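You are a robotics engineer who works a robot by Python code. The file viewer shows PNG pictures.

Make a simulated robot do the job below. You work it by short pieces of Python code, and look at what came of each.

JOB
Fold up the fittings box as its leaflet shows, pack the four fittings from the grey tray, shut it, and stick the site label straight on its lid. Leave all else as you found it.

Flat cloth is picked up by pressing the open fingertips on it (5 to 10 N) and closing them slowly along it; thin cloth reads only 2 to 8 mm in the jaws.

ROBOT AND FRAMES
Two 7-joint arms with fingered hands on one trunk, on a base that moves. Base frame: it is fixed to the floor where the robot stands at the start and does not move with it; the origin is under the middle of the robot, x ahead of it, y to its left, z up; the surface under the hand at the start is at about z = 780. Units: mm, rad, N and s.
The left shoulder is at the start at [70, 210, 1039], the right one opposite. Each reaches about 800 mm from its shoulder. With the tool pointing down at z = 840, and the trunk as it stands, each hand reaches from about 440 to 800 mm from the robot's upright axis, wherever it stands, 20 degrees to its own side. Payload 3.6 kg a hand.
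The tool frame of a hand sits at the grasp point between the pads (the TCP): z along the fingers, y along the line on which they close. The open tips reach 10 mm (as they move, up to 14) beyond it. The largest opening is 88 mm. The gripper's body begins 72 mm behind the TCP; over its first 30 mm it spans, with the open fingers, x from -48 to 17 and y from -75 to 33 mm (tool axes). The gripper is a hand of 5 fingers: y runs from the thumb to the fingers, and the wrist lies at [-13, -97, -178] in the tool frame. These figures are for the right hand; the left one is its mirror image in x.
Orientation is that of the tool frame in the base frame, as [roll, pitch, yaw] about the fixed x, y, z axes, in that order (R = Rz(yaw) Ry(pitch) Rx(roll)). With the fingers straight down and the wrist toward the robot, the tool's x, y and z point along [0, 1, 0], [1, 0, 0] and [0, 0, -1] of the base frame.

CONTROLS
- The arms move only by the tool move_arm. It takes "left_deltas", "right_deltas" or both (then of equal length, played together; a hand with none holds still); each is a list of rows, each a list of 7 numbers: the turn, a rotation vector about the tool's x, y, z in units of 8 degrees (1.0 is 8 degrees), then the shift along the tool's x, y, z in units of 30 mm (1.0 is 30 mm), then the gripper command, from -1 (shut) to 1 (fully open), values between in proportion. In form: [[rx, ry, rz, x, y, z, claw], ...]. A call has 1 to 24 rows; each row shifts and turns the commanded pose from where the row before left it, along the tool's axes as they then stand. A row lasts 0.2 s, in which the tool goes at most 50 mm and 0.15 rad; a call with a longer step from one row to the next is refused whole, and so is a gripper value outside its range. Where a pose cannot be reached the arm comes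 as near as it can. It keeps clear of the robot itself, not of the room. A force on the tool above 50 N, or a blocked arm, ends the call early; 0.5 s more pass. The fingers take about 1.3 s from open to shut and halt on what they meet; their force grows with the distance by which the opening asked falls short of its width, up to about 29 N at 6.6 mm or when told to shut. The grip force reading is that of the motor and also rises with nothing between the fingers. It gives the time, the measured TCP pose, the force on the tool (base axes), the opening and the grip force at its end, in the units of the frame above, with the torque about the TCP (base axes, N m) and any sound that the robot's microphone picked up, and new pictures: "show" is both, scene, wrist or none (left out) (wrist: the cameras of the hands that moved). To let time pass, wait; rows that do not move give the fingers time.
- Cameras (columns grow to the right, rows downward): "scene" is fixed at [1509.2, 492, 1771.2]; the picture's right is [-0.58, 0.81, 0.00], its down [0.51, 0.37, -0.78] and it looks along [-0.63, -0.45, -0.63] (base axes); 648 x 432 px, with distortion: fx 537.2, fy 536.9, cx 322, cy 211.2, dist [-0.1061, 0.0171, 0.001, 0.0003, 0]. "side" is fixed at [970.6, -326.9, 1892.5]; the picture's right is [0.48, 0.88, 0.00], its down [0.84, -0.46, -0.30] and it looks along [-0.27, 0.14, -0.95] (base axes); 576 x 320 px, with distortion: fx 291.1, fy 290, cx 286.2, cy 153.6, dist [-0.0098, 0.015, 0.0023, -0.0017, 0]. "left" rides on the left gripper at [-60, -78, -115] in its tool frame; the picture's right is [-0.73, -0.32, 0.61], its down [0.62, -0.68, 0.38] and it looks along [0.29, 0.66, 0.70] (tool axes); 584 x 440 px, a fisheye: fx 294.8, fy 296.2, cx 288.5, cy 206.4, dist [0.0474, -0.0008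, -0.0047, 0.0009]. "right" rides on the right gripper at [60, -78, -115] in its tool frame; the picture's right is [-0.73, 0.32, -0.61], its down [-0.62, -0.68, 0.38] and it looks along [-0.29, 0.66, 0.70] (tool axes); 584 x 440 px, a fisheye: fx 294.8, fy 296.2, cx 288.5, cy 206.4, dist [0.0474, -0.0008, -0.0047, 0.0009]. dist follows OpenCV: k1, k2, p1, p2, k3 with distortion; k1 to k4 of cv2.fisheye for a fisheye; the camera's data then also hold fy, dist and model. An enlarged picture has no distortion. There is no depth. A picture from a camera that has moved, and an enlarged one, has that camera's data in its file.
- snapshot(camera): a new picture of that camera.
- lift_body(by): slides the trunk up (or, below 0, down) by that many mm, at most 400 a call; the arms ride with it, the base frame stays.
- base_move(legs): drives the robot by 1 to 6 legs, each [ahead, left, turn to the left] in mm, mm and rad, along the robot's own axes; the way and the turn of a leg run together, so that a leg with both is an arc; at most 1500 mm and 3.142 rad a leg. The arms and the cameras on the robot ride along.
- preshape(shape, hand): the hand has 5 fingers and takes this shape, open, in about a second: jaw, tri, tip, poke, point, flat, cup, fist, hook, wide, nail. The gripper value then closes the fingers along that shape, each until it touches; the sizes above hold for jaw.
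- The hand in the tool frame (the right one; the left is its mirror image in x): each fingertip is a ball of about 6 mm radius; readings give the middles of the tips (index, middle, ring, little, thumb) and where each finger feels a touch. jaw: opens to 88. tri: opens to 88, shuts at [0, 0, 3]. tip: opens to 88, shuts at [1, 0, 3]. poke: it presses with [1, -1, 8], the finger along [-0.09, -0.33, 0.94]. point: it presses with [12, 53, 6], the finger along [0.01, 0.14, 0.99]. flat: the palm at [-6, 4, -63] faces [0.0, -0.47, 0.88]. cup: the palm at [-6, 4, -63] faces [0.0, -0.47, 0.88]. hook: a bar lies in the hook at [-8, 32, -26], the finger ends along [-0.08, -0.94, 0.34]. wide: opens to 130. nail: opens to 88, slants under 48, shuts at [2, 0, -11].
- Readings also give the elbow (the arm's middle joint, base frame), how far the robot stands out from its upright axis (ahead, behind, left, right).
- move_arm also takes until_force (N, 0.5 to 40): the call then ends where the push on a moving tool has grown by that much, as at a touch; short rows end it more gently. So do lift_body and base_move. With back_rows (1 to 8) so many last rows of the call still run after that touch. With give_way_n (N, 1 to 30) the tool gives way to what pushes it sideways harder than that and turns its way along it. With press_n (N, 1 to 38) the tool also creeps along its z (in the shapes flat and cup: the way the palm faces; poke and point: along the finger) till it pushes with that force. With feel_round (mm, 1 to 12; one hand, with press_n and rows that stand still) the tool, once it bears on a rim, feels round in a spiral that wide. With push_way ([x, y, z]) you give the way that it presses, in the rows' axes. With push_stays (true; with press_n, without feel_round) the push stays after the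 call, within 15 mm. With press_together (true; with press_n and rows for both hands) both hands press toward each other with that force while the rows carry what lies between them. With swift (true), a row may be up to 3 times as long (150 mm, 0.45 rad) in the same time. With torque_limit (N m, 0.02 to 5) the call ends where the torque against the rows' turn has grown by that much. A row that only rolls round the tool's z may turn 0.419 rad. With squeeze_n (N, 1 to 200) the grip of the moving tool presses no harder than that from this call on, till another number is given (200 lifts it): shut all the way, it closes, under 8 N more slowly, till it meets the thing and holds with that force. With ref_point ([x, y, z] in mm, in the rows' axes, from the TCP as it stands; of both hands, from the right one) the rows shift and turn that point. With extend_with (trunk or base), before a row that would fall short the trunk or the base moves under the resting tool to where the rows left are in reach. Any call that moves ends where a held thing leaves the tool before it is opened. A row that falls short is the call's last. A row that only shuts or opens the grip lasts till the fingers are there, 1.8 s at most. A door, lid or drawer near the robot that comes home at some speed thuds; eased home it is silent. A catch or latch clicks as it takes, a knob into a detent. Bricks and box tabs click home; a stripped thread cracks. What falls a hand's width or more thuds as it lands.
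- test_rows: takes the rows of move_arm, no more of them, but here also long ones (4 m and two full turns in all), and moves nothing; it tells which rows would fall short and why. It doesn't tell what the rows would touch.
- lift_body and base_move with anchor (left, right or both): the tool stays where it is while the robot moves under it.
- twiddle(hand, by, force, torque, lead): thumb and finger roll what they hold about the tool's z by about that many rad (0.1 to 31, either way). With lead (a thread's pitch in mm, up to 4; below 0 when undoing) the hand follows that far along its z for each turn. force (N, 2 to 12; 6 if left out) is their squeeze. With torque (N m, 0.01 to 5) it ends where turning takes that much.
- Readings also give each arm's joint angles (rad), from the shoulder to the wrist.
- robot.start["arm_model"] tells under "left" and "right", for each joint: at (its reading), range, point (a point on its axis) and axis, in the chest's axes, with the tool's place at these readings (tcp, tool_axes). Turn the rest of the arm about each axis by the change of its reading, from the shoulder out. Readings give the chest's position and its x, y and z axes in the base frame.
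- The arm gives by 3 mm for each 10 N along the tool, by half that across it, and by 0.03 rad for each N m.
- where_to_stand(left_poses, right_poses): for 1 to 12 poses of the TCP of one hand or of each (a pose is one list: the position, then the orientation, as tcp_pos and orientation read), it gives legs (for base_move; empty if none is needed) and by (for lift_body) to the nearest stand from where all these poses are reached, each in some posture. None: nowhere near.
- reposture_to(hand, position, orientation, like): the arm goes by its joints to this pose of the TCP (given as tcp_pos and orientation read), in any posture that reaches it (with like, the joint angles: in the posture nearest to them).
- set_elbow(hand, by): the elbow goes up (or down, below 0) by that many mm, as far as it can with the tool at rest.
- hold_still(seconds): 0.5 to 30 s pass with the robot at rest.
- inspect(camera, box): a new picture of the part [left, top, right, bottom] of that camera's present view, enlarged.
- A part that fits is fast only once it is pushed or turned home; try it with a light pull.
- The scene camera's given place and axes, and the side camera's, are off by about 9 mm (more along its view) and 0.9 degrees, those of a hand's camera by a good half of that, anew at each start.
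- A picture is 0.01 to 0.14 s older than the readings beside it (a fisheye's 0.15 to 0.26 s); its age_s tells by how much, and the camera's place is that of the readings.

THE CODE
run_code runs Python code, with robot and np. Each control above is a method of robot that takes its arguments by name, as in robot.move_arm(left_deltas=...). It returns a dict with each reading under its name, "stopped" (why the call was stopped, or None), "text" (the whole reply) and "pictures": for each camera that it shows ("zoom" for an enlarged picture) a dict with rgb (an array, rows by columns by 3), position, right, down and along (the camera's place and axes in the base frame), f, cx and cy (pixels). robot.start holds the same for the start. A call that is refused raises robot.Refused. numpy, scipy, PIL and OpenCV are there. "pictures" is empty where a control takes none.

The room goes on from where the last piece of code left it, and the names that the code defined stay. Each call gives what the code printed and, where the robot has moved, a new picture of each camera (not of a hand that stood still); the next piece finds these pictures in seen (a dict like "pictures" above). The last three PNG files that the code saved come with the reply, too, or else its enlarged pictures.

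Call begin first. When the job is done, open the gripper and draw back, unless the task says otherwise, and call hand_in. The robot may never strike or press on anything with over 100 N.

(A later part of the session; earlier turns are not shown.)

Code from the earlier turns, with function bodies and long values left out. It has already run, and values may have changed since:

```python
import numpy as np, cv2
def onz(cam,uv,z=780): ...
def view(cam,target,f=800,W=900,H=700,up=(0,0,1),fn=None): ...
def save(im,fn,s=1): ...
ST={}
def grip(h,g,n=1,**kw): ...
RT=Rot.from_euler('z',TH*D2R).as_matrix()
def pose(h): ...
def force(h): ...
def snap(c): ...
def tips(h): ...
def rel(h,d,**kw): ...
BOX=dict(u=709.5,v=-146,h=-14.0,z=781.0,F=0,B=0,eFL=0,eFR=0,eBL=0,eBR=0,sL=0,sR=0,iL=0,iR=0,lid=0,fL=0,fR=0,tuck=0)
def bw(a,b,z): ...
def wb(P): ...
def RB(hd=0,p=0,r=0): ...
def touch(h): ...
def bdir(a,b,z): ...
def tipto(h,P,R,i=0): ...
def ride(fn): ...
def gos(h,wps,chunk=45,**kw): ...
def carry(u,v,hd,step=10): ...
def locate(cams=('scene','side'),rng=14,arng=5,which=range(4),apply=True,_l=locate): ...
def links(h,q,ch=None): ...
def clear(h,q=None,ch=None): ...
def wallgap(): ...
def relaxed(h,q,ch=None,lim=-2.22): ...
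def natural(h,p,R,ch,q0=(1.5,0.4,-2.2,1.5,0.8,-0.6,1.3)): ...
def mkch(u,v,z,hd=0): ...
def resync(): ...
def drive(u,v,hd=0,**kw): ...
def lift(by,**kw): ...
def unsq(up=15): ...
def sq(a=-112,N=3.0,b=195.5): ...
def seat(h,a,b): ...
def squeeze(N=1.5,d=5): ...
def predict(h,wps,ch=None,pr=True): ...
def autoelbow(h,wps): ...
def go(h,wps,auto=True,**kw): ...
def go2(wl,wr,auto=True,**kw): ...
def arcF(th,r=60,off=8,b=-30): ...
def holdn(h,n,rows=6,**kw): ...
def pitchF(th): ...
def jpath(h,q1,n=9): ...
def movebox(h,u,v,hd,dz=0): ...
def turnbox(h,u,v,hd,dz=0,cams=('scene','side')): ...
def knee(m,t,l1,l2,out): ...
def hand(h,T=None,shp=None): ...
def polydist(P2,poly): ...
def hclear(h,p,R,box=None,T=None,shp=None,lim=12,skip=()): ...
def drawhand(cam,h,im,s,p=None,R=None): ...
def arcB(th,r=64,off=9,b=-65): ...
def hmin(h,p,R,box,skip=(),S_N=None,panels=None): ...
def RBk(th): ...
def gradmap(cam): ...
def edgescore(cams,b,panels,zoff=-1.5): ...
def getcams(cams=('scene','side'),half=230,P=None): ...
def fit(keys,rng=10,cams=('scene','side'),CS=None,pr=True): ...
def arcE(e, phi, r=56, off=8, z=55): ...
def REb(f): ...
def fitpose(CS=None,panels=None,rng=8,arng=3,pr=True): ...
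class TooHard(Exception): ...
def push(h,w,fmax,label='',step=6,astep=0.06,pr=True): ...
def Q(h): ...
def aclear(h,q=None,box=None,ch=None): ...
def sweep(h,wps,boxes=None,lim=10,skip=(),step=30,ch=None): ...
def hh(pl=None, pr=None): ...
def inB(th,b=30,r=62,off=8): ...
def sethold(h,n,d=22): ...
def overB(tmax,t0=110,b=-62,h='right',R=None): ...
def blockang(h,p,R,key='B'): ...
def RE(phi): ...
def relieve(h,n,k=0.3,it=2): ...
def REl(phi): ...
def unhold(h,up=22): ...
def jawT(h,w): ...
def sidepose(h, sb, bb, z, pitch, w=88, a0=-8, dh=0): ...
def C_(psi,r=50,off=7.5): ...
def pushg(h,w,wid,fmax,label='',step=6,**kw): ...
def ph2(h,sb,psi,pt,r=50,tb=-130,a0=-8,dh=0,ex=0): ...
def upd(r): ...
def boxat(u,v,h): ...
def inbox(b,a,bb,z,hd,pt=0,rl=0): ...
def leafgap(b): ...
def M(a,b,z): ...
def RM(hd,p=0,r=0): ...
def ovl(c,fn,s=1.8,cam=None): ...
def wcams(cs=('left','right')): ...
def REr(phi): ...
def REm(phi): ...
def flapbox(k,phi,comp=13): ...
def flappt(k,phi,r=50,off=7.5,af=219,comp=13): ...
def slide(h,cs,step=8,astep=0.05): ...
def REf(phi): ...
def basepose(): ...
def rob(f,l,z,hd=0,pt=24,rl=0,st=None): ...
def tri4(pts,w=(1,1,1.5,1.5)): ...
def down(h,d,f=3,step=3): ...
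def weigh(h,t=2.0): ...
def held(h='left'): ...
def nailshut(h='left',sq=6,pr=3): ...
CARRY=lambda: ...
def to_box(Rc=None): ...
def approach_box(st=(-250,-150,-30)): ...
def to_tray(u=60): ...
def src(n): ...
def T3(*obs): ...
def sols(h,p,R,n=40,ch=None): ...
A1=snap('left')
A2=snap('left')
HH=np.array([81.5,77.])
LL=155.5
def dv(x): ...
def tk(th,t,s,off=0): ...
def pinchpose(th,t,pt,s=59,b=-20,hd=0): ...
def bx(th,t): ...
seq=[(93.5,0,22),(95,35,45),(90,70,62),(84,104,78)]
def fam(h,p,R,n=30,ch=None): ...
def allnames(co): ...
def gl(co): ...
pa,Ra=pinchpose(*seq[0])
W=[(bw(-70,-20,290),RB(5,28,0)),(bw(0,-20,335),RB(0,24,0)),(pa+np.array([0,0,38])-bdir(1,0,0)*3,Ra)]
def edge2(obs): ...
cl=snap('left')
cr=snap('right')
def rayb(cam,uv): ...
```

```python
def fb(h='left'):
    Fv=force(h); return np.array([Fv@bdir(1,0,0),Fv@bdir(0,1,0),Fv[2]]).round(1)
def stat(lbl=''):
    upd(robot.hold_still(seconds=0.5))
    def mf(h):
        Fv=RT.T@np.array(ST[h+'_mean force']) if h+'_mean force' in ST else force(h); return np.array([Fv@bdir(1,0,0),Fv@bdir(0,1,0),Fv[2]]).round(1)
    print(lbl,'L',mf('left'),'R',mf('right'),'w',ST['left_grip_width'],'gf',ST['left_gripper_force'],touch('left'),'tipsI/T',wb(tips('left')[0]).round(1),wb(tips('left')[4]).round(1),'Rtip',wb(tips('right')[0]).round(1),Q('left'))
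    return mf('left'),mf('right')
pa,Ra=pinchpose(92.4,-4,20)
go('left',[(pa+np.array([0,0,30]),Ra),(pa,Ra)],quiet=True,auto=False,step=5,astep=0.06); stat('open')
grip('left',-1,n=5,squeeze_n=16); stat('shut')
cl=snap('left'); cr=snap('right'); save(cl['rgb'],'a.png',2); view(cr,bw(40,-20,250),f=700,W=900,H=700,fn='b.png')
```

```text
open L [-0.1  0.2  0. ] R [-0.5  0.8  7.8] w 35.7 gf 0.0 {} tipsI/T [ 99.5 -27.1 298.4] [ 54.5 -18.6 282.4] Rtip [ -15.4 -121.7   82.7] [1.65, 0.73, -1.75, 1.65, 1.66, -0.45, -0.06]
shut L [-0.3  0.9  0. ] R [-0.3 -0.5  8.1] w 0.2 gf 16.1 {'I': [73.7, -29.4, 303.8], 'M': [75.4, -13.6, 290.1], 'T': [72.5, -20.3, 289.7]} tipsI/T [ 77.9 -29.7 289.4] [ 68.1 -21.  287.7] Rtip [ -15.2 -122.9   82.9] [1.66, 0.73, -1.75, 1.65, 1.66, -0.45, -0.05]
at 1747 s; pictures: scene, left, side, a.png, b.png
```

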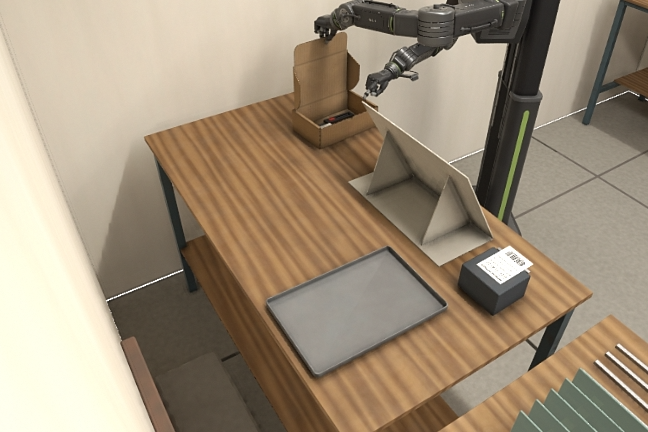

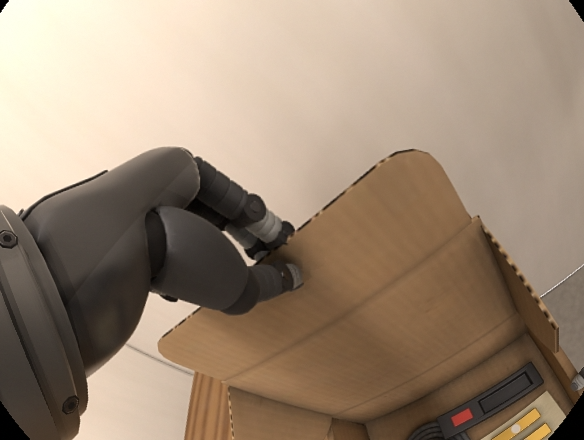

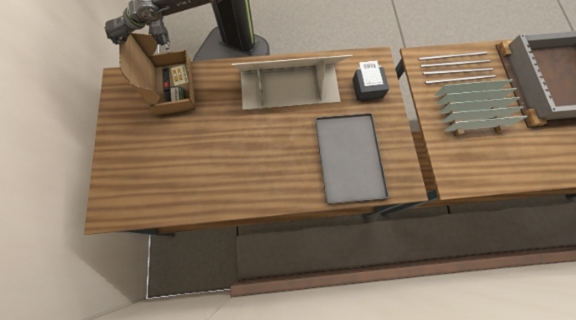

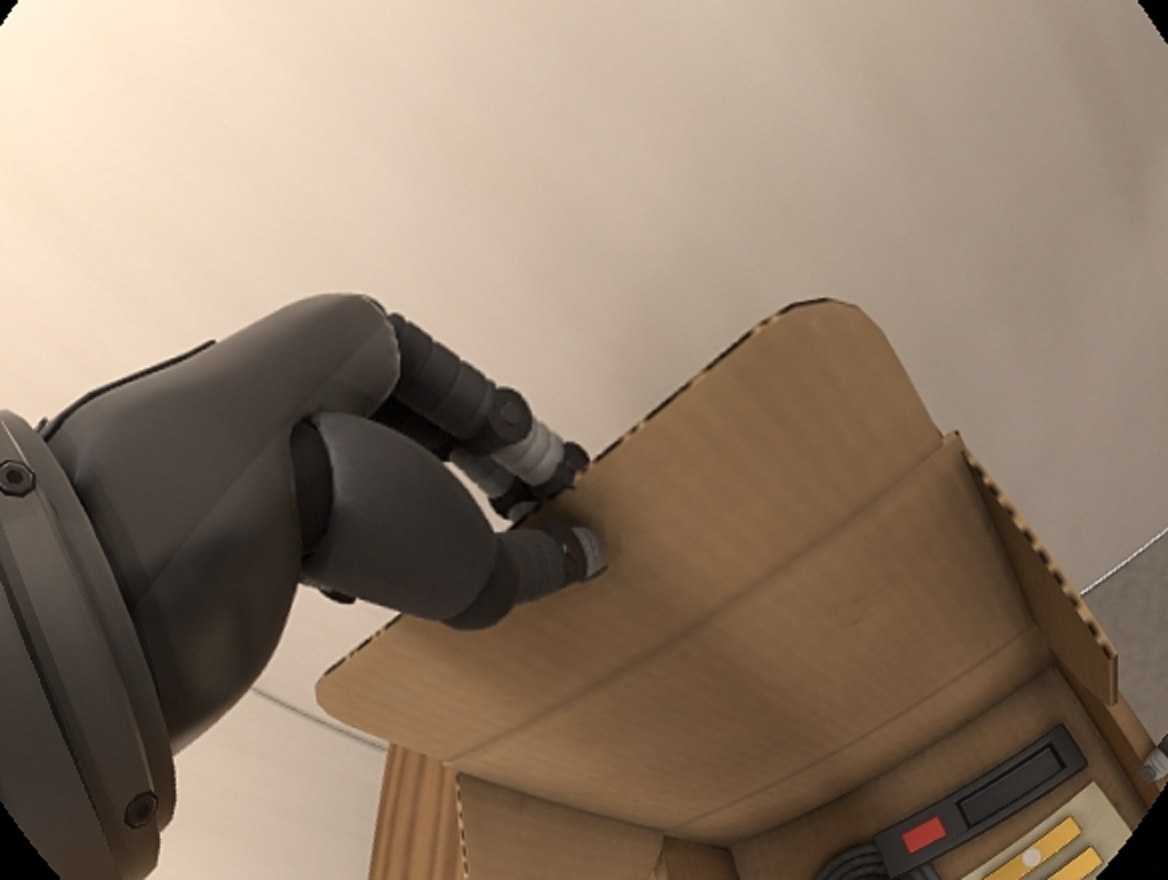

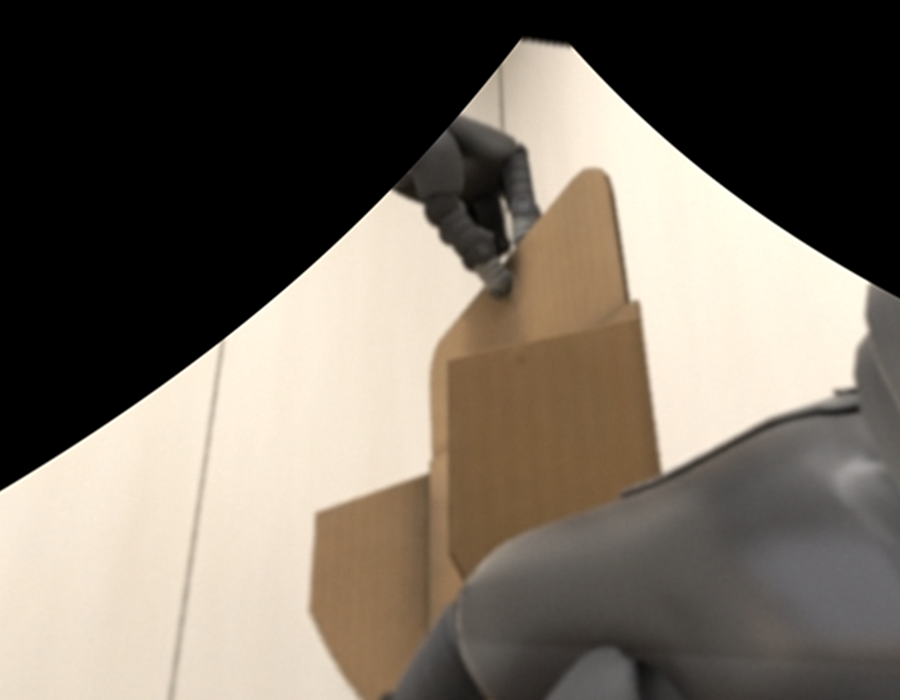

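```python
FT=np.array(ST['left_fingertips']); PP=((FT[0]+FT[1])/2+FT[4])/2; print(FT,PP)
def pinchpose(th,t,pt,s=57,b=-20.5,hd=0):
    R=RB(hd,pt,0); x=tk(th,t,s); return bw(x[0],b,x[1])-R@np.array([0,PP[1],PP[2]]),R
for s_ in [(96,6,26),(98,15,34),(98,25,42),(96,36,49)]:
    go('left',[pinchpose(*s_)],quiet=True,auto=False,step=4,astep=0.04)
    fl,fr=stat(str(s_))
    if np.linalg.norm(fl)>10: print('too hard'); break
cl=snap('left'); cr=snap('right'); save(cl['rgb'],'a.png',2); view(cr,bw(40,-20,230),f=700,W=900,H=700,fn='b.png')
```

```text
[[-10.3   0.7   4.2]
 [  6.5   2.2   3.1]
 [ 21.6  -5.3 -54.9]
 [ 30.6  -5.6 -58.9]
 [ -1.6  -9.1   2.5]] [-1.75 -3.82  3.08]
(96, 6, 26) L [-0.6  0.4  2.4] R [ 0.2 -0.5  8.5] w 0.2 gf 15.9 {'I': [53.3, -28.8, 288.2], 'M': [54.6, -11.5, 288.9], 'T': [51.3, -21.3, 286.8]} tipsI/T [ 56.3 -29.  289.4] [ 47.1 -20.9 285.6] Rtip [ -15.2 -123.2   83. ] [1.61, 0.83, -1.75, 1.74, 1.64, -0.32, -0.08]
(98, 15, 34) L [-0.1  1.   2.5] R [ 0.1 -0.3  8.1] w 0.2 gf 15.8 {'I': [34.1, -29.9, 300.0], 'M': [38.3, -15.3, 287.3], 'T': [36.3, -22.1, 284.2]} tipsI/T [ 41.3 -29.3 287.1] [ 32.  -22.  283.5] Rtip [ -15.4 -123.2   82.9] [1.5, 0.93, -1.69, 1.81, 1.7, -0.18, -0.22]
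(98, 25, 42) L [-1.4 -0.8  4.8] R [ 0.1 -0.3  8.8] w 0.2 gf 15.9 {'I': [24.0, -29.3, 295.0], 'M': [29.3, -12.4, 283.9], 'T': [27.1, -21.8, 280.4]} tipsI/T [ 32.9 -28.5 284.8] [ 23.4 -21.6 278.7] Rtip [ -15.  -122.7   82.6] [1.16, 0.98, -1.35, 1.83, 1.96, -0.16, -0.65]
(96, 36, 49) L [-2.4  0.5  8.4] R [ 1.  -0.6  8.9] w 0.2 gf 15.8 {'I': [20.7, -28.4, 293.3], 'M': [27.1, -12.3, 282.1], 'T': [25.6, -20.7, 277.8]} tipsI/T [ 31.2 -27.7 282.6] [ 22.5 -19.8 275.6] Rtip [ -14.9 -122.8   81.8] [0.81, 0.92, -0.98, 1.81, 2.12, -0.22, -0.98]
at 1755 s; pictures: scene, left, side, a.png, b.png
```

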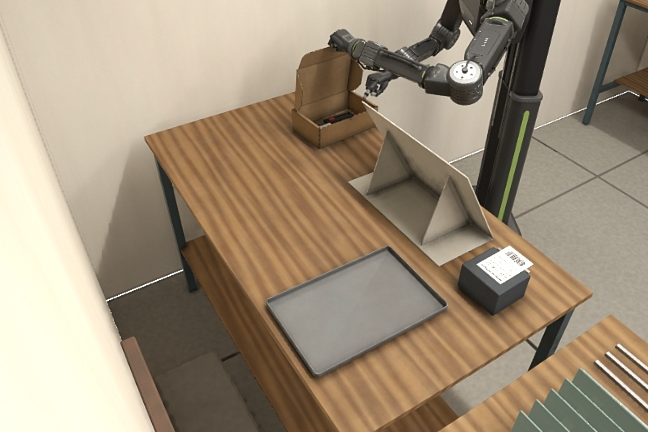

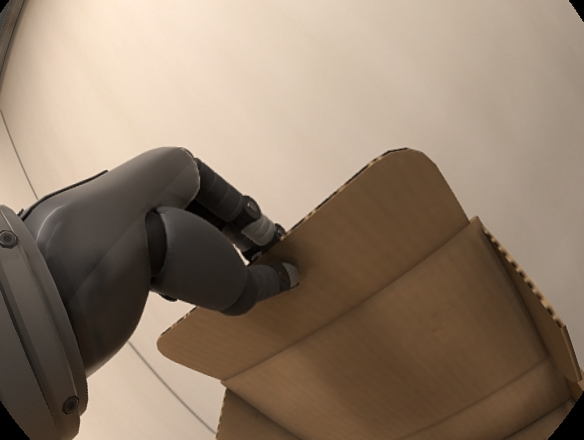

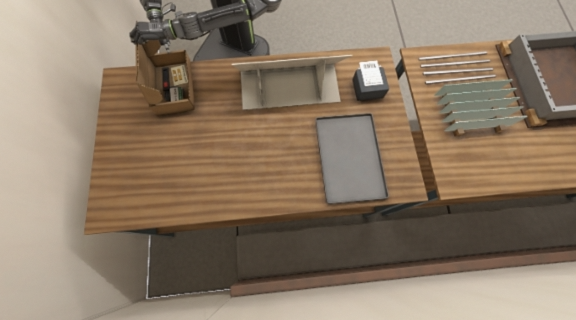

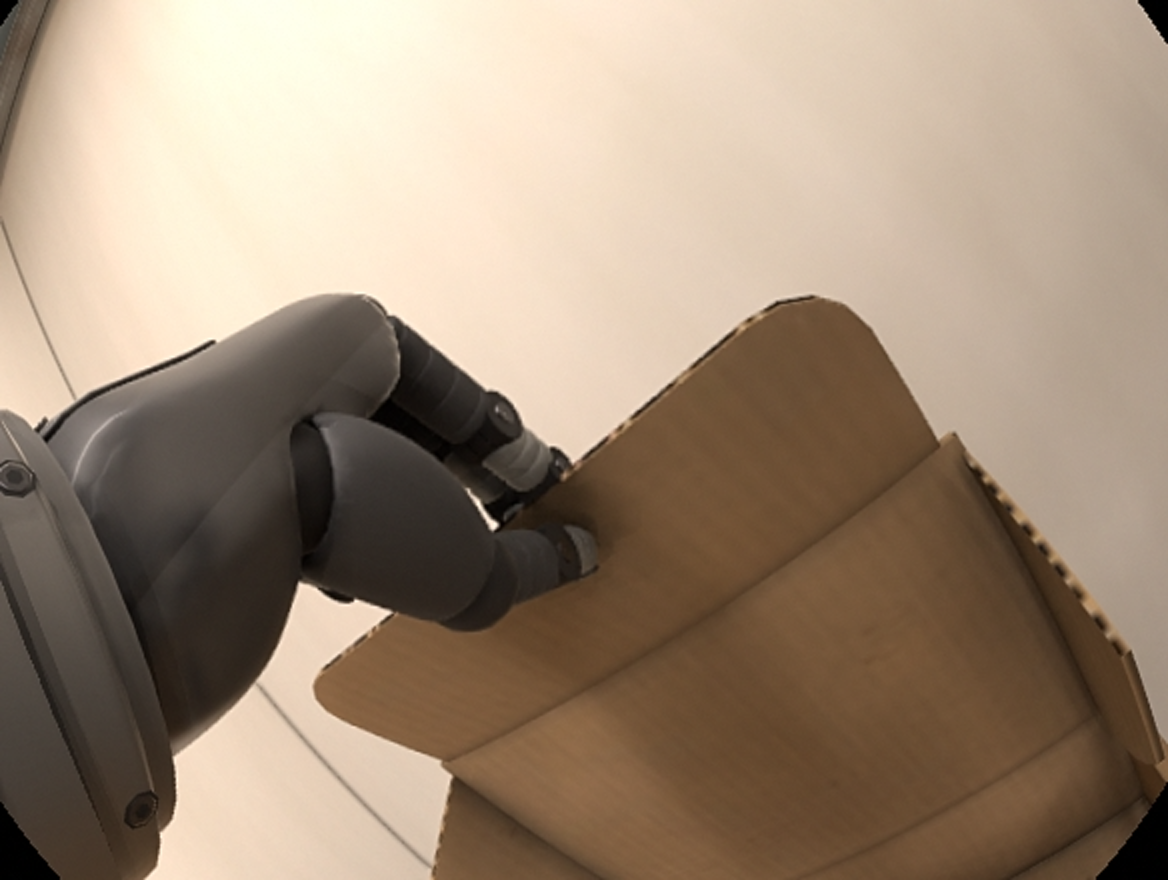

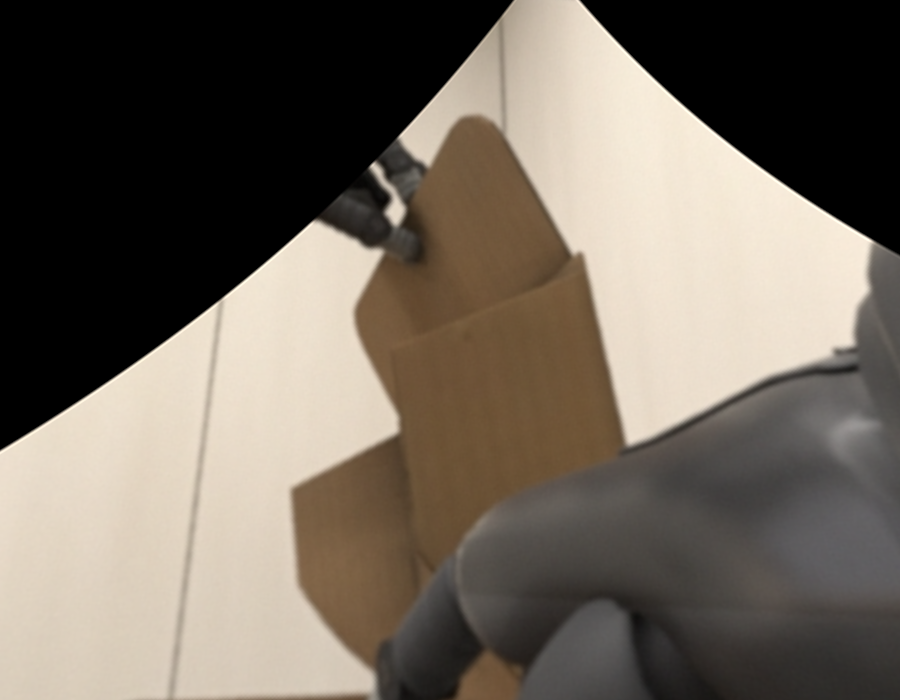

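```python
for s_ in [(96,44,54),(95,53,58),(93,63,62),(91,73,66)]:
    go('left',[pinchpose(*s_)],quiet=True,auto=False,step=4,astep=0.04)
    fl,fr=stat(str(s_))
    if np.linalg.norm(fl)>13: print('too hard'); break
cl=snap('left'); cr=snap('right'); save(cl['rgb'],'a.png',2); view(cr,bw(20,-20,200),f=700,W=900,H=700,fn='b.png')
print(clear('left'))
```

```text
(96, 44, 54) L [-2.9  2.  10.8] R [ 0.6 -0.6  8.5] w 0.2 gf 15.9 {'I': [21.7, -28.5, 276.4], 'M': [22.0, -9.3, 276.0], 'T': [20.5, -21.0, 274.0]} tipsI/T [ 24.6 -29.  278.4] [ 15.8 -21.1 272.4] Rtip [ -15.7 -121.4   82. ] [0.6, 0.84, -0.74, 1.8, 2.2, -0.29, -1.18]
(95, 53, 58) L [-2.   3.9  9.4] R [ 1.1 -0.2  8.9] w 0.2 gf 16.2 {'I': [20.9, -27.6, 270.0], 'M': [20.2, -13.2, 270.1], 'T': [17.6, -20.8, 267.3]} tipsI/T [ 23.  -27.7 271.2] [ 14.7 -20.7 264.5] Rtip [ -16.  -121.    82.2] [0.47, 0.75, -0.59, 1.77, 2.26, -0.37, -1.34]
(93, 63, 62) L [-1.7  2.7  7. ] R [ 0.2 -0.6  8.6] w 0.2 gf 15.6 {'I': [21.4, -27.2, 262.5], 'M': [21.6, -16.9, 263.8], 'T': [19.9, -21.9, 260.4]} tipsI/T [ 22.3 -28.2 265.2] [ 18.2 -21.7 258.2] Rtip [ -15.8 -120.7   81.8] [0.39, 0.65, -0.48, 1.72, 2.3, -0.45, -1.47]
(91, 73, 66) L [-1.   2.7  6. ] R [ 0.5 -0.2  7.5] w 0.2 gf 15.5 {'I': [23.5, -26.3, 255.2], 'M': [23.9, -15.0, 254.7], 'T': [21.5, -20.7, 251.9]} tipsI/T [ 24.9 -26.3 256.9] [ 19.8 -20.5 248.6] Rtip [ -16.1 -124.2   82.4] [0.33, 0.55, -0.4, 1.67, 2.34, -0.53, -1.59]
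{'leaf': 91, 'wall': 357, 'table': 169}
at 1761 s; pictures: scene, right, left, side, a.png, b.png
```

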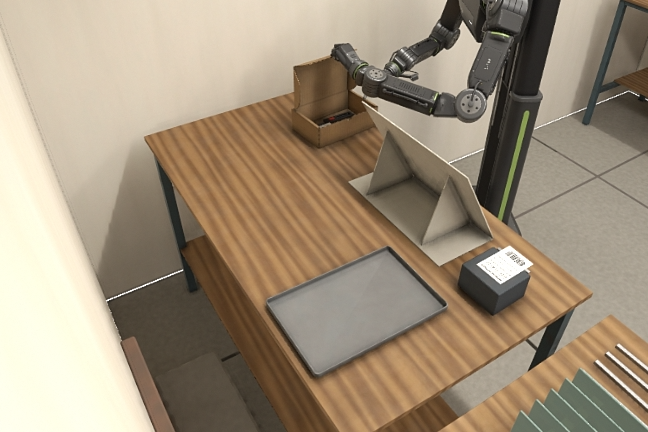

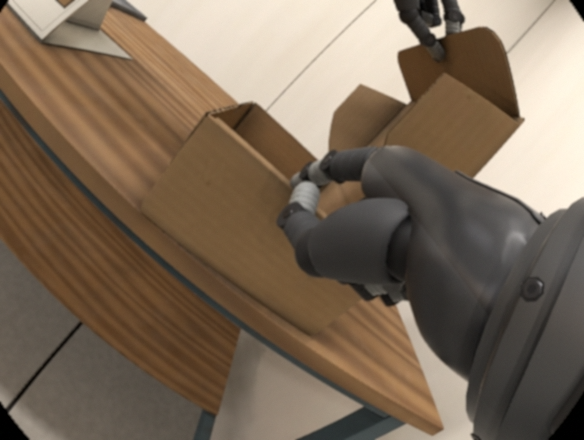

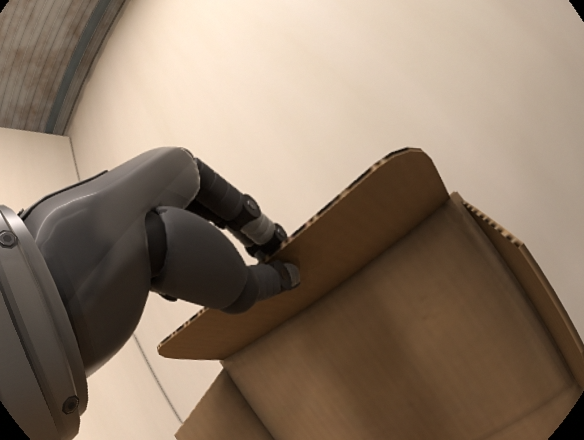

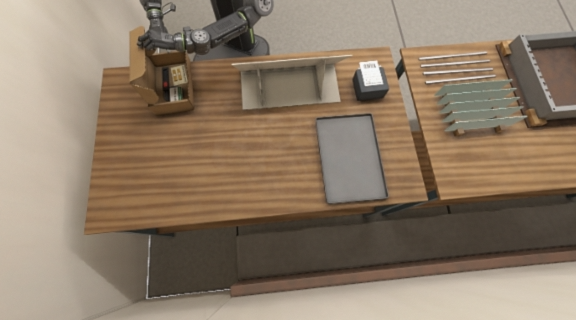

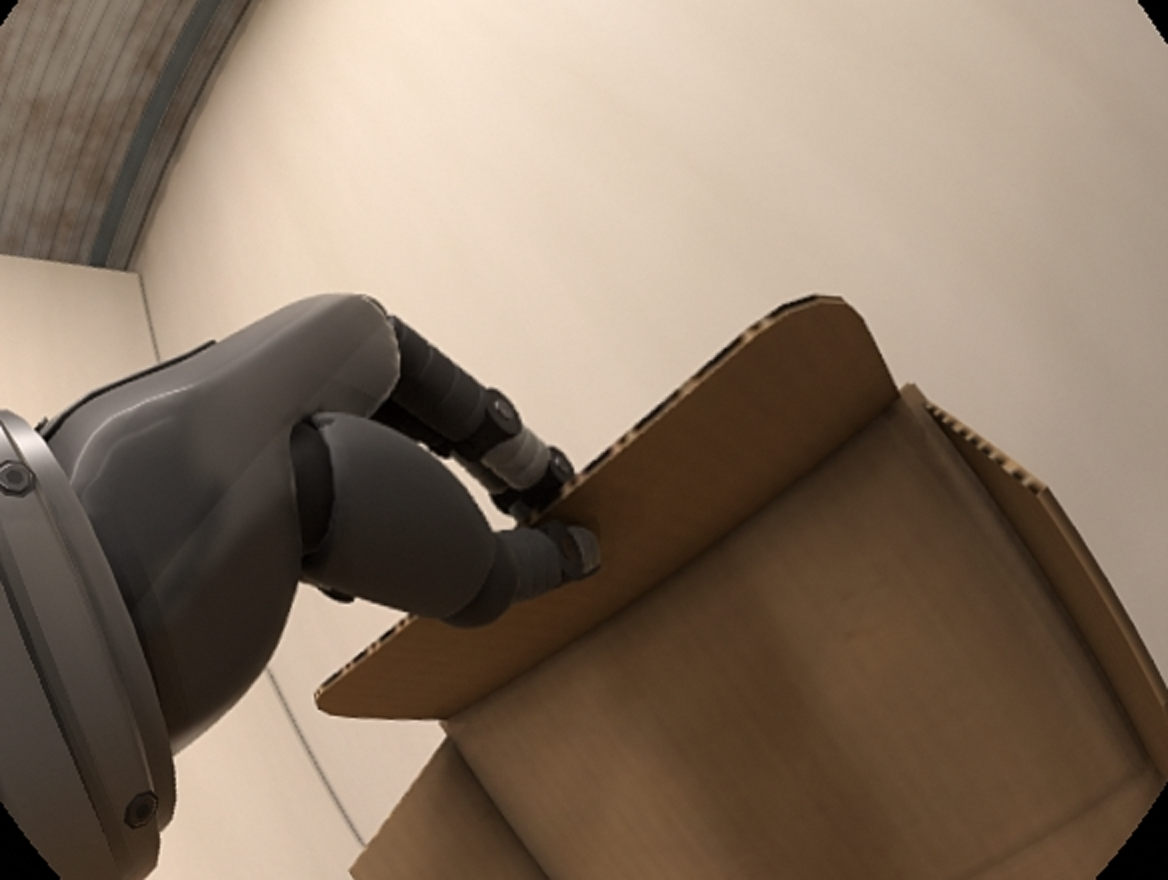

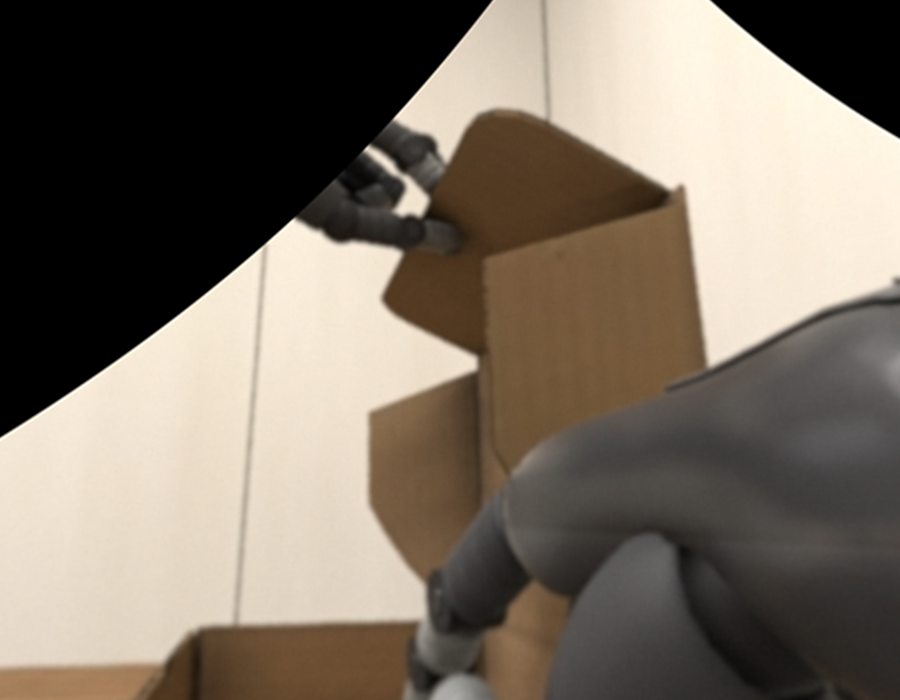

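```python
def angs(P,s=57,off=0):
    d=np.array([P[0],P[2]])-HH; Rr=np.linalg.norm(d); ph_=np.degrees(np.arctan2(d[1],d[0]))%360
    s2=np.hypot(s,off); da=np.degrees(np.arctan2(off,s))
    t2=np.degrees(np.arccos(np.clip((Rr**2-LL**2-s2**2)/(2*LL*s2),-1,1)))
    dl=np.degrees(np.arctan2(s2*np.sin(np.radians(t2)),LL+s2*np.cos(np.radians(t2))))
    return round(ph_-dl,1),round(t2+da,1)
def pinchang():
    T_=[wb(x) for x in tips('left')]; return angs(((T_[0]+T_[1])/2+T_[4])/2)
print(touch('right'),pinchang())
for s_ in [(89,83,70),(87,93,74),(85,102,78)]:
    go('left',[pinchpose(*s_)],quiet=True,auto=False,step=4,astep=0.04)
    fl,fr=stat(str(s_)); print('   ang',pinchang(),touch('right'))
    if np.linalg.norm(fl)>13: print('too hard'); break
cl=snap('left'); cr=snap('right'); save(cl['rgb'],'a.png',2); view(cr,bw(20,-20,200),f=700,W=900,H=700,fn='b.png')
print(clear('left'))
```

```text
{'I': [-17.4, -124.2, 77.8]} (np.float64(92.2), np.float64(66.4))
(89, 83, 70) L [-1.1  2.9  4.8] R [ 0.9 -1.2  8. ] w 0.2 gf 16.1 {'I': [29.7, -30.7, 245.5], 'M': [28.1, -13.2, 245.2], 'T': [26.8, -23.9, 242.3]} tipsI/T [ 29.8 -31.7 247.7] [ 25.2 -23.  239.6] Rtip [ -16.5 -123.3   81.6] [0.3, 0.46, -0.34, 1.6, 2.4, -0.61, -1.72]
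   ang (np.float64(89.3), np.float64(79.2)) {'I': [-16.4, -122.7, 77.3]}
(87, 93, 74) L [-1.8 -1.1  5. ] R [0.3 0.4 8. ] w 0.2 gf 15.8 {'I': [35.3, -28.8, 235.0], 'M': [35.1, -13.3, 234.6], 'T': [32.0, -21.5, 231.8]} tipsI/T [ 34.3 -29.  237.2] [ 30.9 -21.9 227.7] Rtip [ -15.2 -123.9   81. ] [0.29, 0.37, -0.29, 1.52, 2.43, -0.71, -1.82]
   ang (np.float64(87.0), np.float64(92.7)) {'I': [-15.9, -123.3, 77.4]}
(85, 102, 78) L [-0.9 -1.9  4.1] R [ 0.6 -0.6  7.2] w 0.2 gf 15.8 {'I': [40.8, -29.4, 229.7], 'M': [41.6, -11.8, 229.5], 'T': [37.4, -22.7, 226.0]} tipsI/T [ 40.7 -29.9 233.3] [ 36.9 -21.8 222.6] Rtip [ -14.8 -121.8   81. ] [0.28, 0.29, -0.24, 1.43, 2.46, -0.8, -1.92]
   ang (np.float64(84.8), np.float64(99.3)) {'I': [-15.0, -122.1, 78.5]}
{'leaf': 90, 'wall': 343, 'table': 122}
at 1766 s; pictures: scene, right, left, side, a.png, b.png
```

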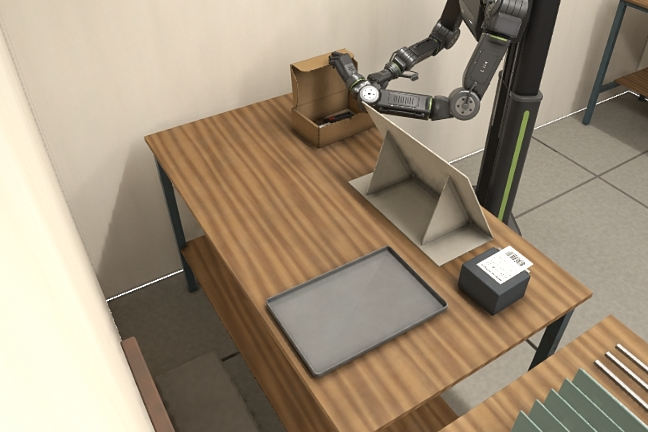

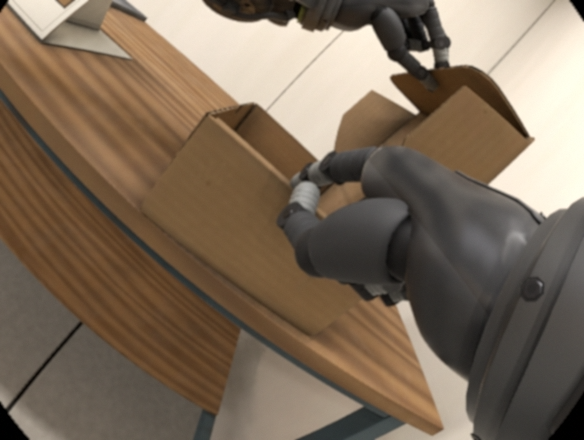

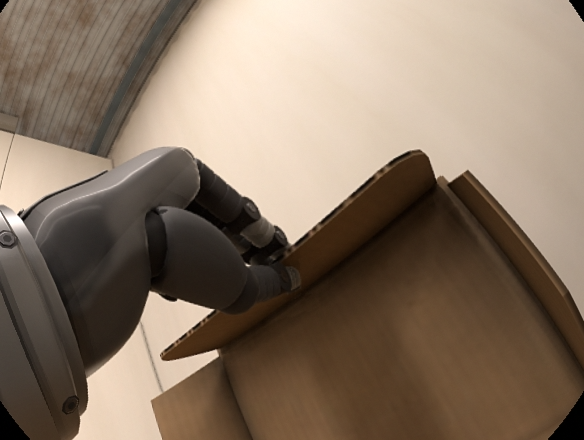

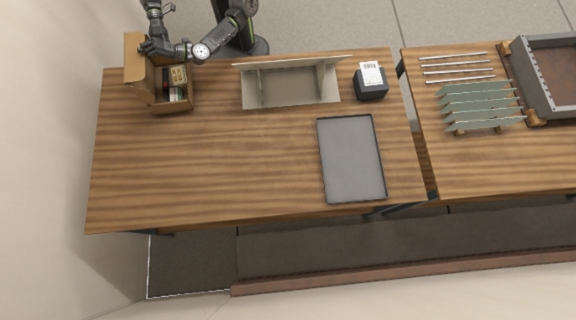

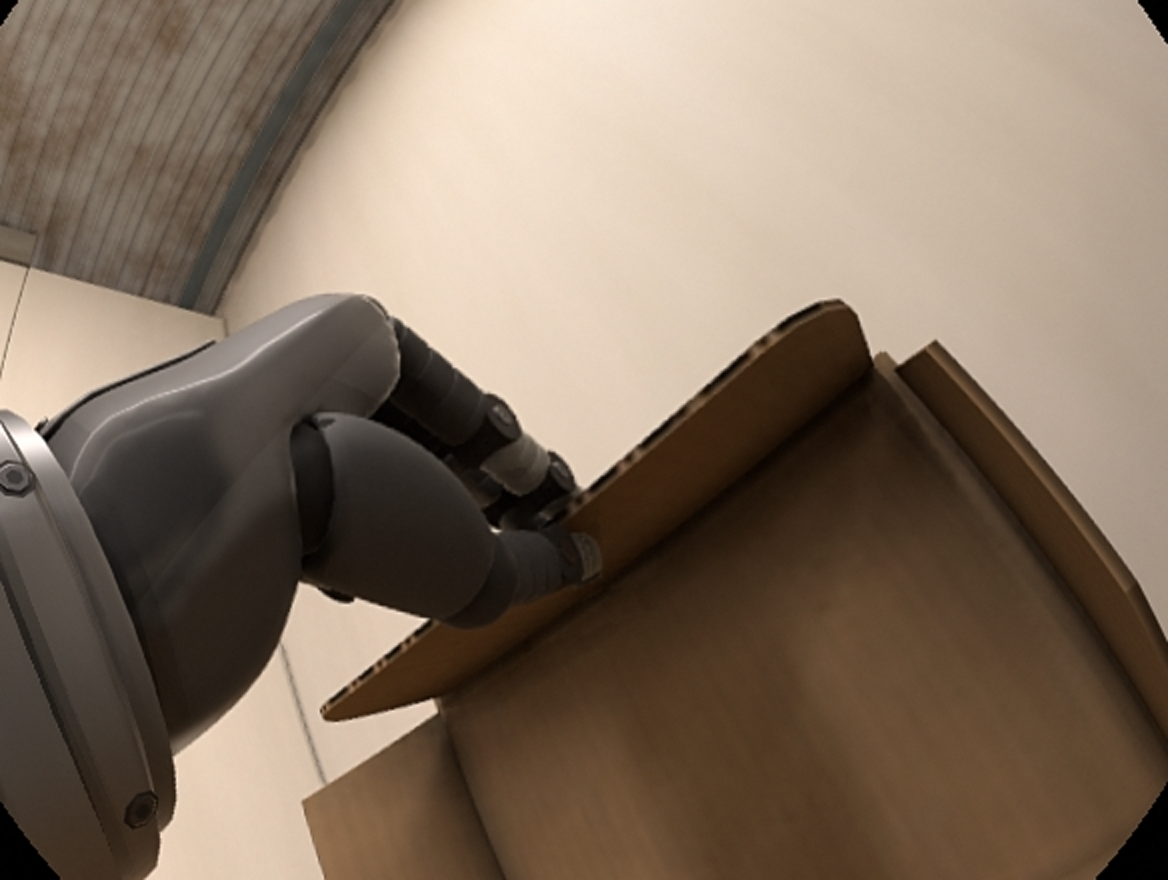

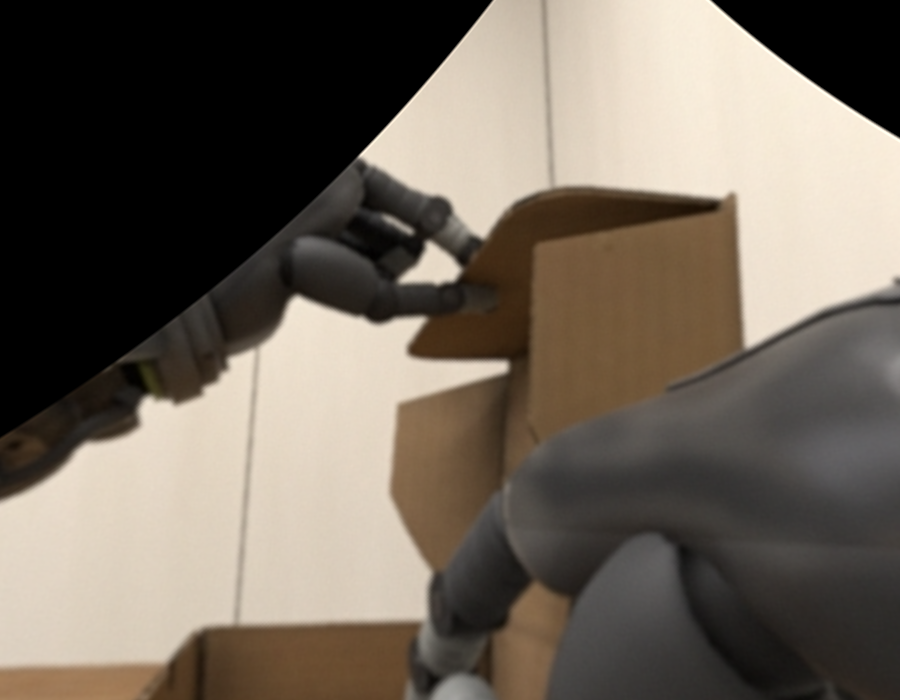

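```python
for s_ in [(88,85,72),(91,70,64)]:
    go('left',[pinchpose(*s_)],quiet=True,auto=False,step=5,astep=0.05)
    fl,fr=stat(str(s_)); print('   ang',pinchang(),touch('right'))
grip('left',40/44-1,n=4); stat('open')
p,R=pose('left')
go('left',[(p-R[:,2]*45,R)],quiet=True,auto=False,step=6); stat('back')
CS=getcams(('scene','side','left','right'))
BOX['tuck']=68; BOX['lid']=4
fit(['lid','tuck','fL','fR'],CS=CS,rng=10)
ovl('right','a.png'); ovl('left','b.png')
```

```text
(88, 85, 72) L [-0.1  0.7  1.9] R [ 0.4 -0.   8.2] w 0.2 gf 15.3 {'I': [32.2, -29.9, 243.4], 'M': [30.4, -14.2, 242.1], 'T': [29.1, -22.9, 239.3]} tipsI/T [ 32.2 -30.5 246.1] [ 27.4 -22.4 235.8] Rtip [ -15.7 -121.6   82.5] [0.29, 0.41, -0.3, 1.56, 2.4, -0.67, -1.76]
   ang (np.float64(88.3), np.float64(82.8)) {'I': [-16.0, -121.2, 79.2]}
(91, 70, 64) L [0.1 1.5 0.7] R [ 0.5 -1.1  7.2] w 0.2 gf 16.4 {'I': [27.8, -31.1, 252.0], 'M': [26.8, -16.3, 251.5], 'T': [24.0, -22.6, 250.1]} tipsI/T [ 28.1 -30.6 255.3] [ 22.5 -22.6 245.9] Rtip [ -15.2 -120.6   82.1] [0.35, 0.59, -0.44, 1.69, 2.33, -0.49, -1.55]
   ang (np.float64(90.7), np.float64(70.5)) {'I': [-15.4, -121.2, 79.1]}
open L [-0.1 -0.2 -0.2] R [ 0.2 -0.1  7.6] w 39.0 gf 0.1 {} tipsI/T [ 39.1 -28.5 276.3] [ 14.9 -21.9 230.3] Rtip [ -15.1 -120.6   82.2] [0.35, 0.59, -0.44, 1.69, 2.33, -0.49, -1.55]
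back L [-0.  -0.2  0.4] R [ 0.1 -0.4  8.4] w 39.0 gf 0.1 {} tipsI/T [ -1.6 -28.6 296.1] [-25.8 -22.  250.1] Rtip [ -15.1 -121.1   81.9] [0.27, 0.7, -0.36, 1.8, 2.35, -0.5, -1.5]
{'lid': (-0.2, [1.0, 0.0, -4.0, -2.0]), 'tuck': (64.5, [63.0, 67.0, 65.0, 61.0]), 'fL': (76.0, [76.0, 90.0, 86.0, 96.0]), 'fR': (92.2, [88.0, 99.0, 94.0, 101.0])}
at 1776 s; pictures: scene, right, left, side, a.png, b.png
```

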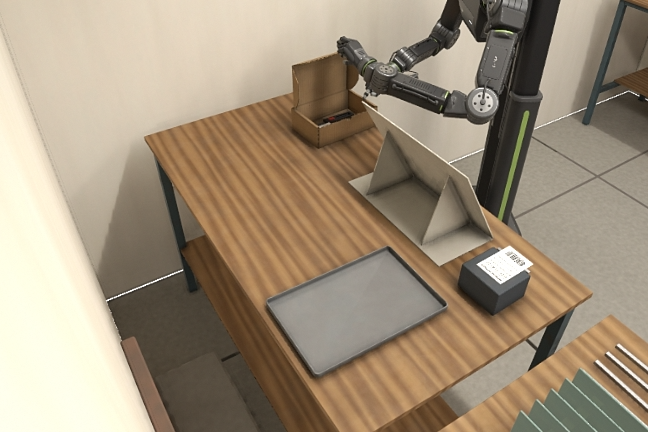

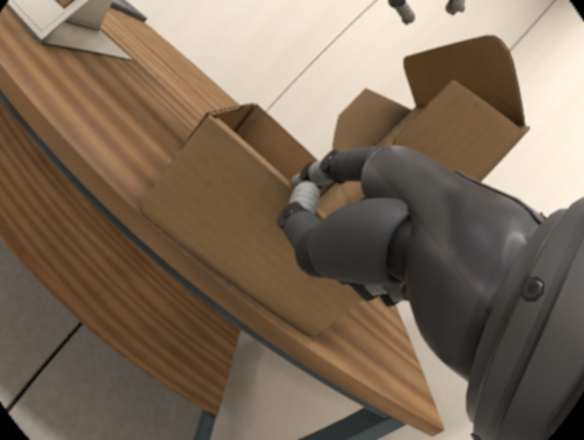

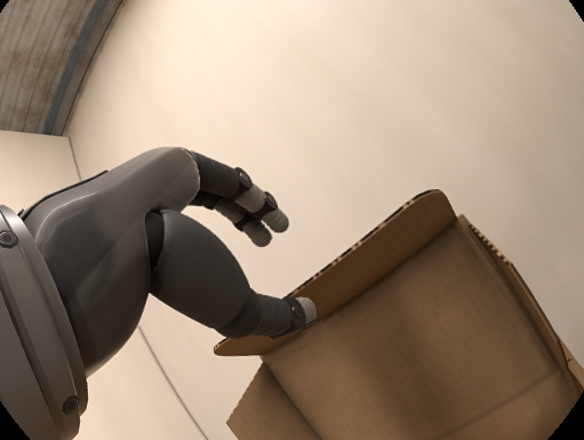

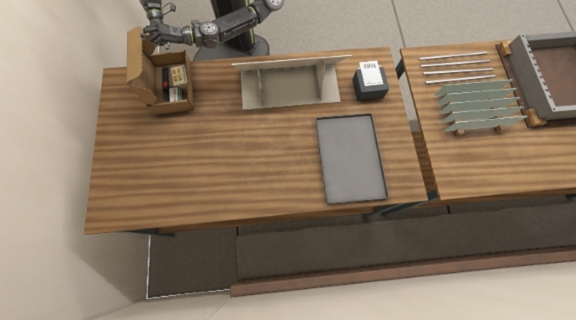

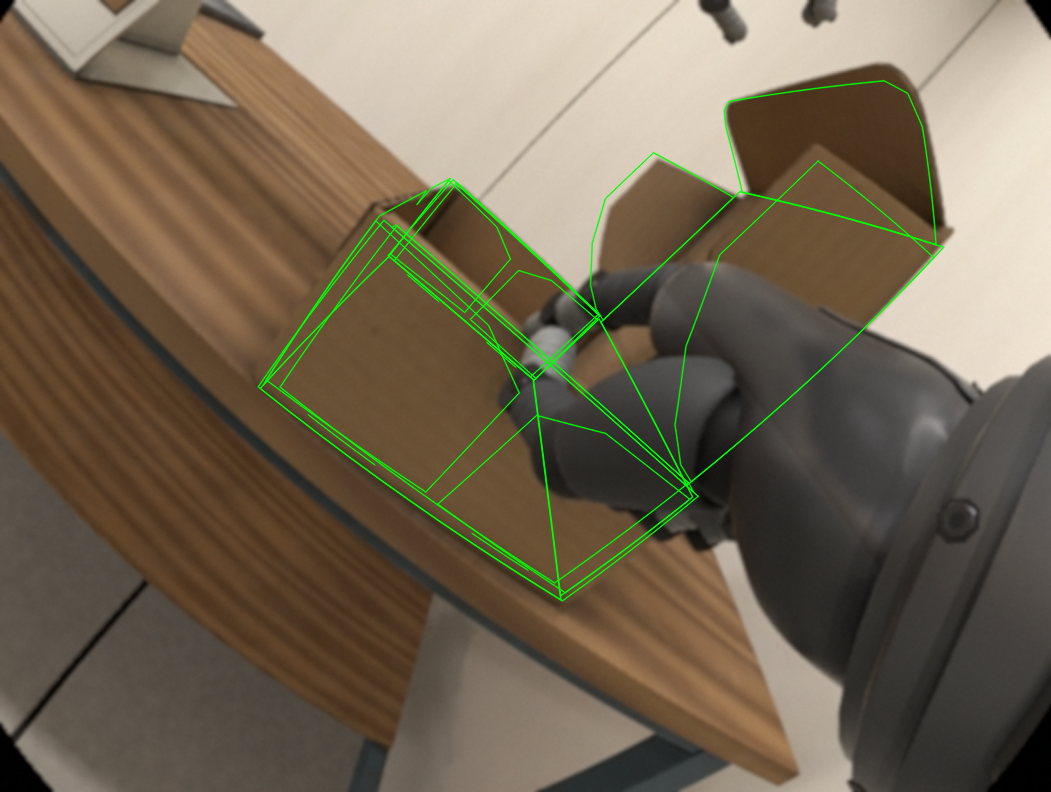

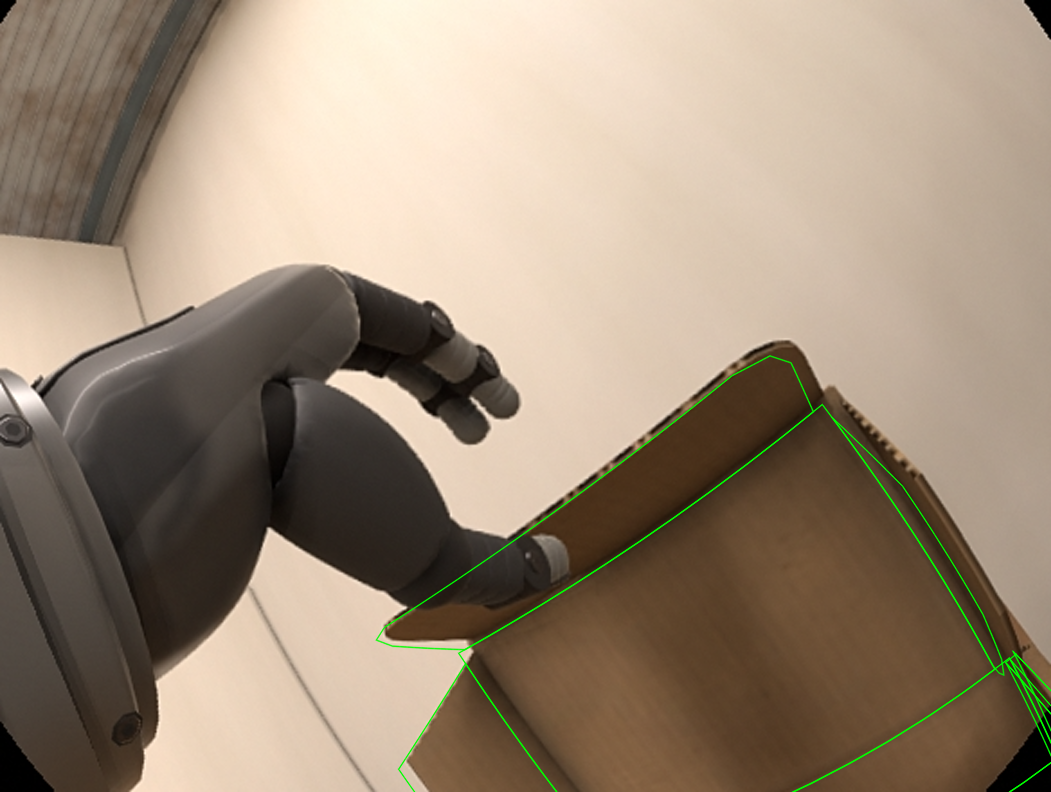

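```python
BOX['fL']=86; BOX['fR']=92
old=dict(BOX)
fitpose(CS,rng=5,arng=3)
print({k:round(float(BOX[k]-old[k]),1) for k in 'uvh'})
WID=70
def thumbpose(th,t,pt,s=56,b=-30,off=6.5,hd=0,T_=None):
    R=RB(hd,pt,0); x=tk(th,t,s,off); T_=np.array([0,-(WID/2+6),3.]) if T_ is None else T_
    return bw(x[0],b,x[1])-R@T_,R
cseq=[(88,64,22,61),(95,82,22,60),(105,95,26,58),(120,101,32,57),(135,102,38,56),(148,103,44,55.5),(156,101,46,55)]
W=[(bw(-20,-25,310),RB(0,40,0)),thumbpose(88,64,22,61,off=25)]+[thumbpose(*s_) for s_ in cseq]
grip('left',WID/44-1,n=2); print(ST['left_fingertips'])
predict('left',W)
sweep('left',W,boxes=[bx(88,64)]*2+[bx(*s_[:2]) for s_ in cseq])
for w in W: print(hh(pl=w))
```

```text
pose [ 310.06 -329.98  -85.15] [np.float64(90.4), np.float64(90.4), np.float64(90.4)]
{'u': 0.4, 'v': -4.7, 'h': -1.9}
[[-7.1, 41.6, 3.8], [7.6, 40.9, 2.6], [21.0, -6.0, -46.4], [29.8, -5.6, -52.1], [-1.1, -41.5, 2.7]]
predict left worst {'leaf': 33, 'wall': 292, 'table': 119} end {'leaf': 33, 'wall': 426, 'table': 119} err 0.001 q [0.26, 0.79, -0.6, 1.59, 2.41, -0.53, -1.68] elbow [  90.  135. 1023.]
0 [1.01, 1.09, -1.11, 1.92, 1.93, -0.34, -0.63] e0.000 [98, 394, 222] (213, 'tuck') {}
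1 [1.4, 0.71, -1.4, 1.64, 1.51, -0.61, -0.08] e0.000 [148, 292, 332] (144, 'tuck') {}
2 [1.36, 0.73, -1.41, 1.66, 1.5, -0.58, -0.09] e0.000 [165, 301, 338] (135, 'tuck') {'Td/tuck': -1}
3 [1.31, 0.82, -1.42, 1.73, 1.5, -0.53, -0.13] e0.000 [154, 315, 312] (139, 'tuck') {'Td/tuck': -1}
4 [1.21, 0.91, -1.42, 1.78, 1.55, -0.4, -0.25] e0.000 [136, 341, 279] (142, 'tuck') {'Td/tuck': -1}
5 [1.0, 0.99, -1.31, 1.8, 1.85, -0.27, -0.67] e0.001 [109, 369, 236] (146, 'tuck') {'Td/tuck': -1}
6 [0.61, 0.97, -0.97, 1.76, 2.19, -0.32, -1.21] e0.001 [79, 396, 190] (147, 'tuck') {'Td/tuck': -1, 'Rm/tuck': 9, 'Rp/lid': 10, 'Rm/lid': 10}
7 [0.34, 0.85, -0.68, 1.66, 2.37, -0.46, -1.56] e0.000 [48, 414, 144] (144, 'tuck') {'Td/tuck': -2, 'Rm/lid': 2, 'Rm/tuck': 2, 'Rp/lid': 6, 'Rd/tuck': 7, 'Rp/tuck': 7, 'Rd/lid': 9}
8 [0.26, 0.79, -0.6, 1.59, 2.41, -0.53, -1.68] e0.000 [33, 426, 119] (141, 'F') {'Td/tuck': -2, 'Rm/lid': -1, 'Rm/tuck': -1, 'Td/F': 2, 'Rd/tuck': 3, 'Rd/lid': 5, 'Rp/lid': 6, 'Lm/tuck': 7, 'Lm/lid': 8, 'Ld/tuck': 8, 'Rp/tuck': 8, 'Ld/lid': 10}
(196, 'Td', 'Ip')
(199, 'Td', 'Ip')
(183, 'Td', 'Ip')
(159, 'Td', 'Ip')
(138, 'Td', 'Ip')
(121, 'Td', 'Im')
(108, 'Td', 'Id')
(99, 'Td', 'Id')
(96, 'Id', 'Id')
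at 1777 s; pictures: scene, left, side
```

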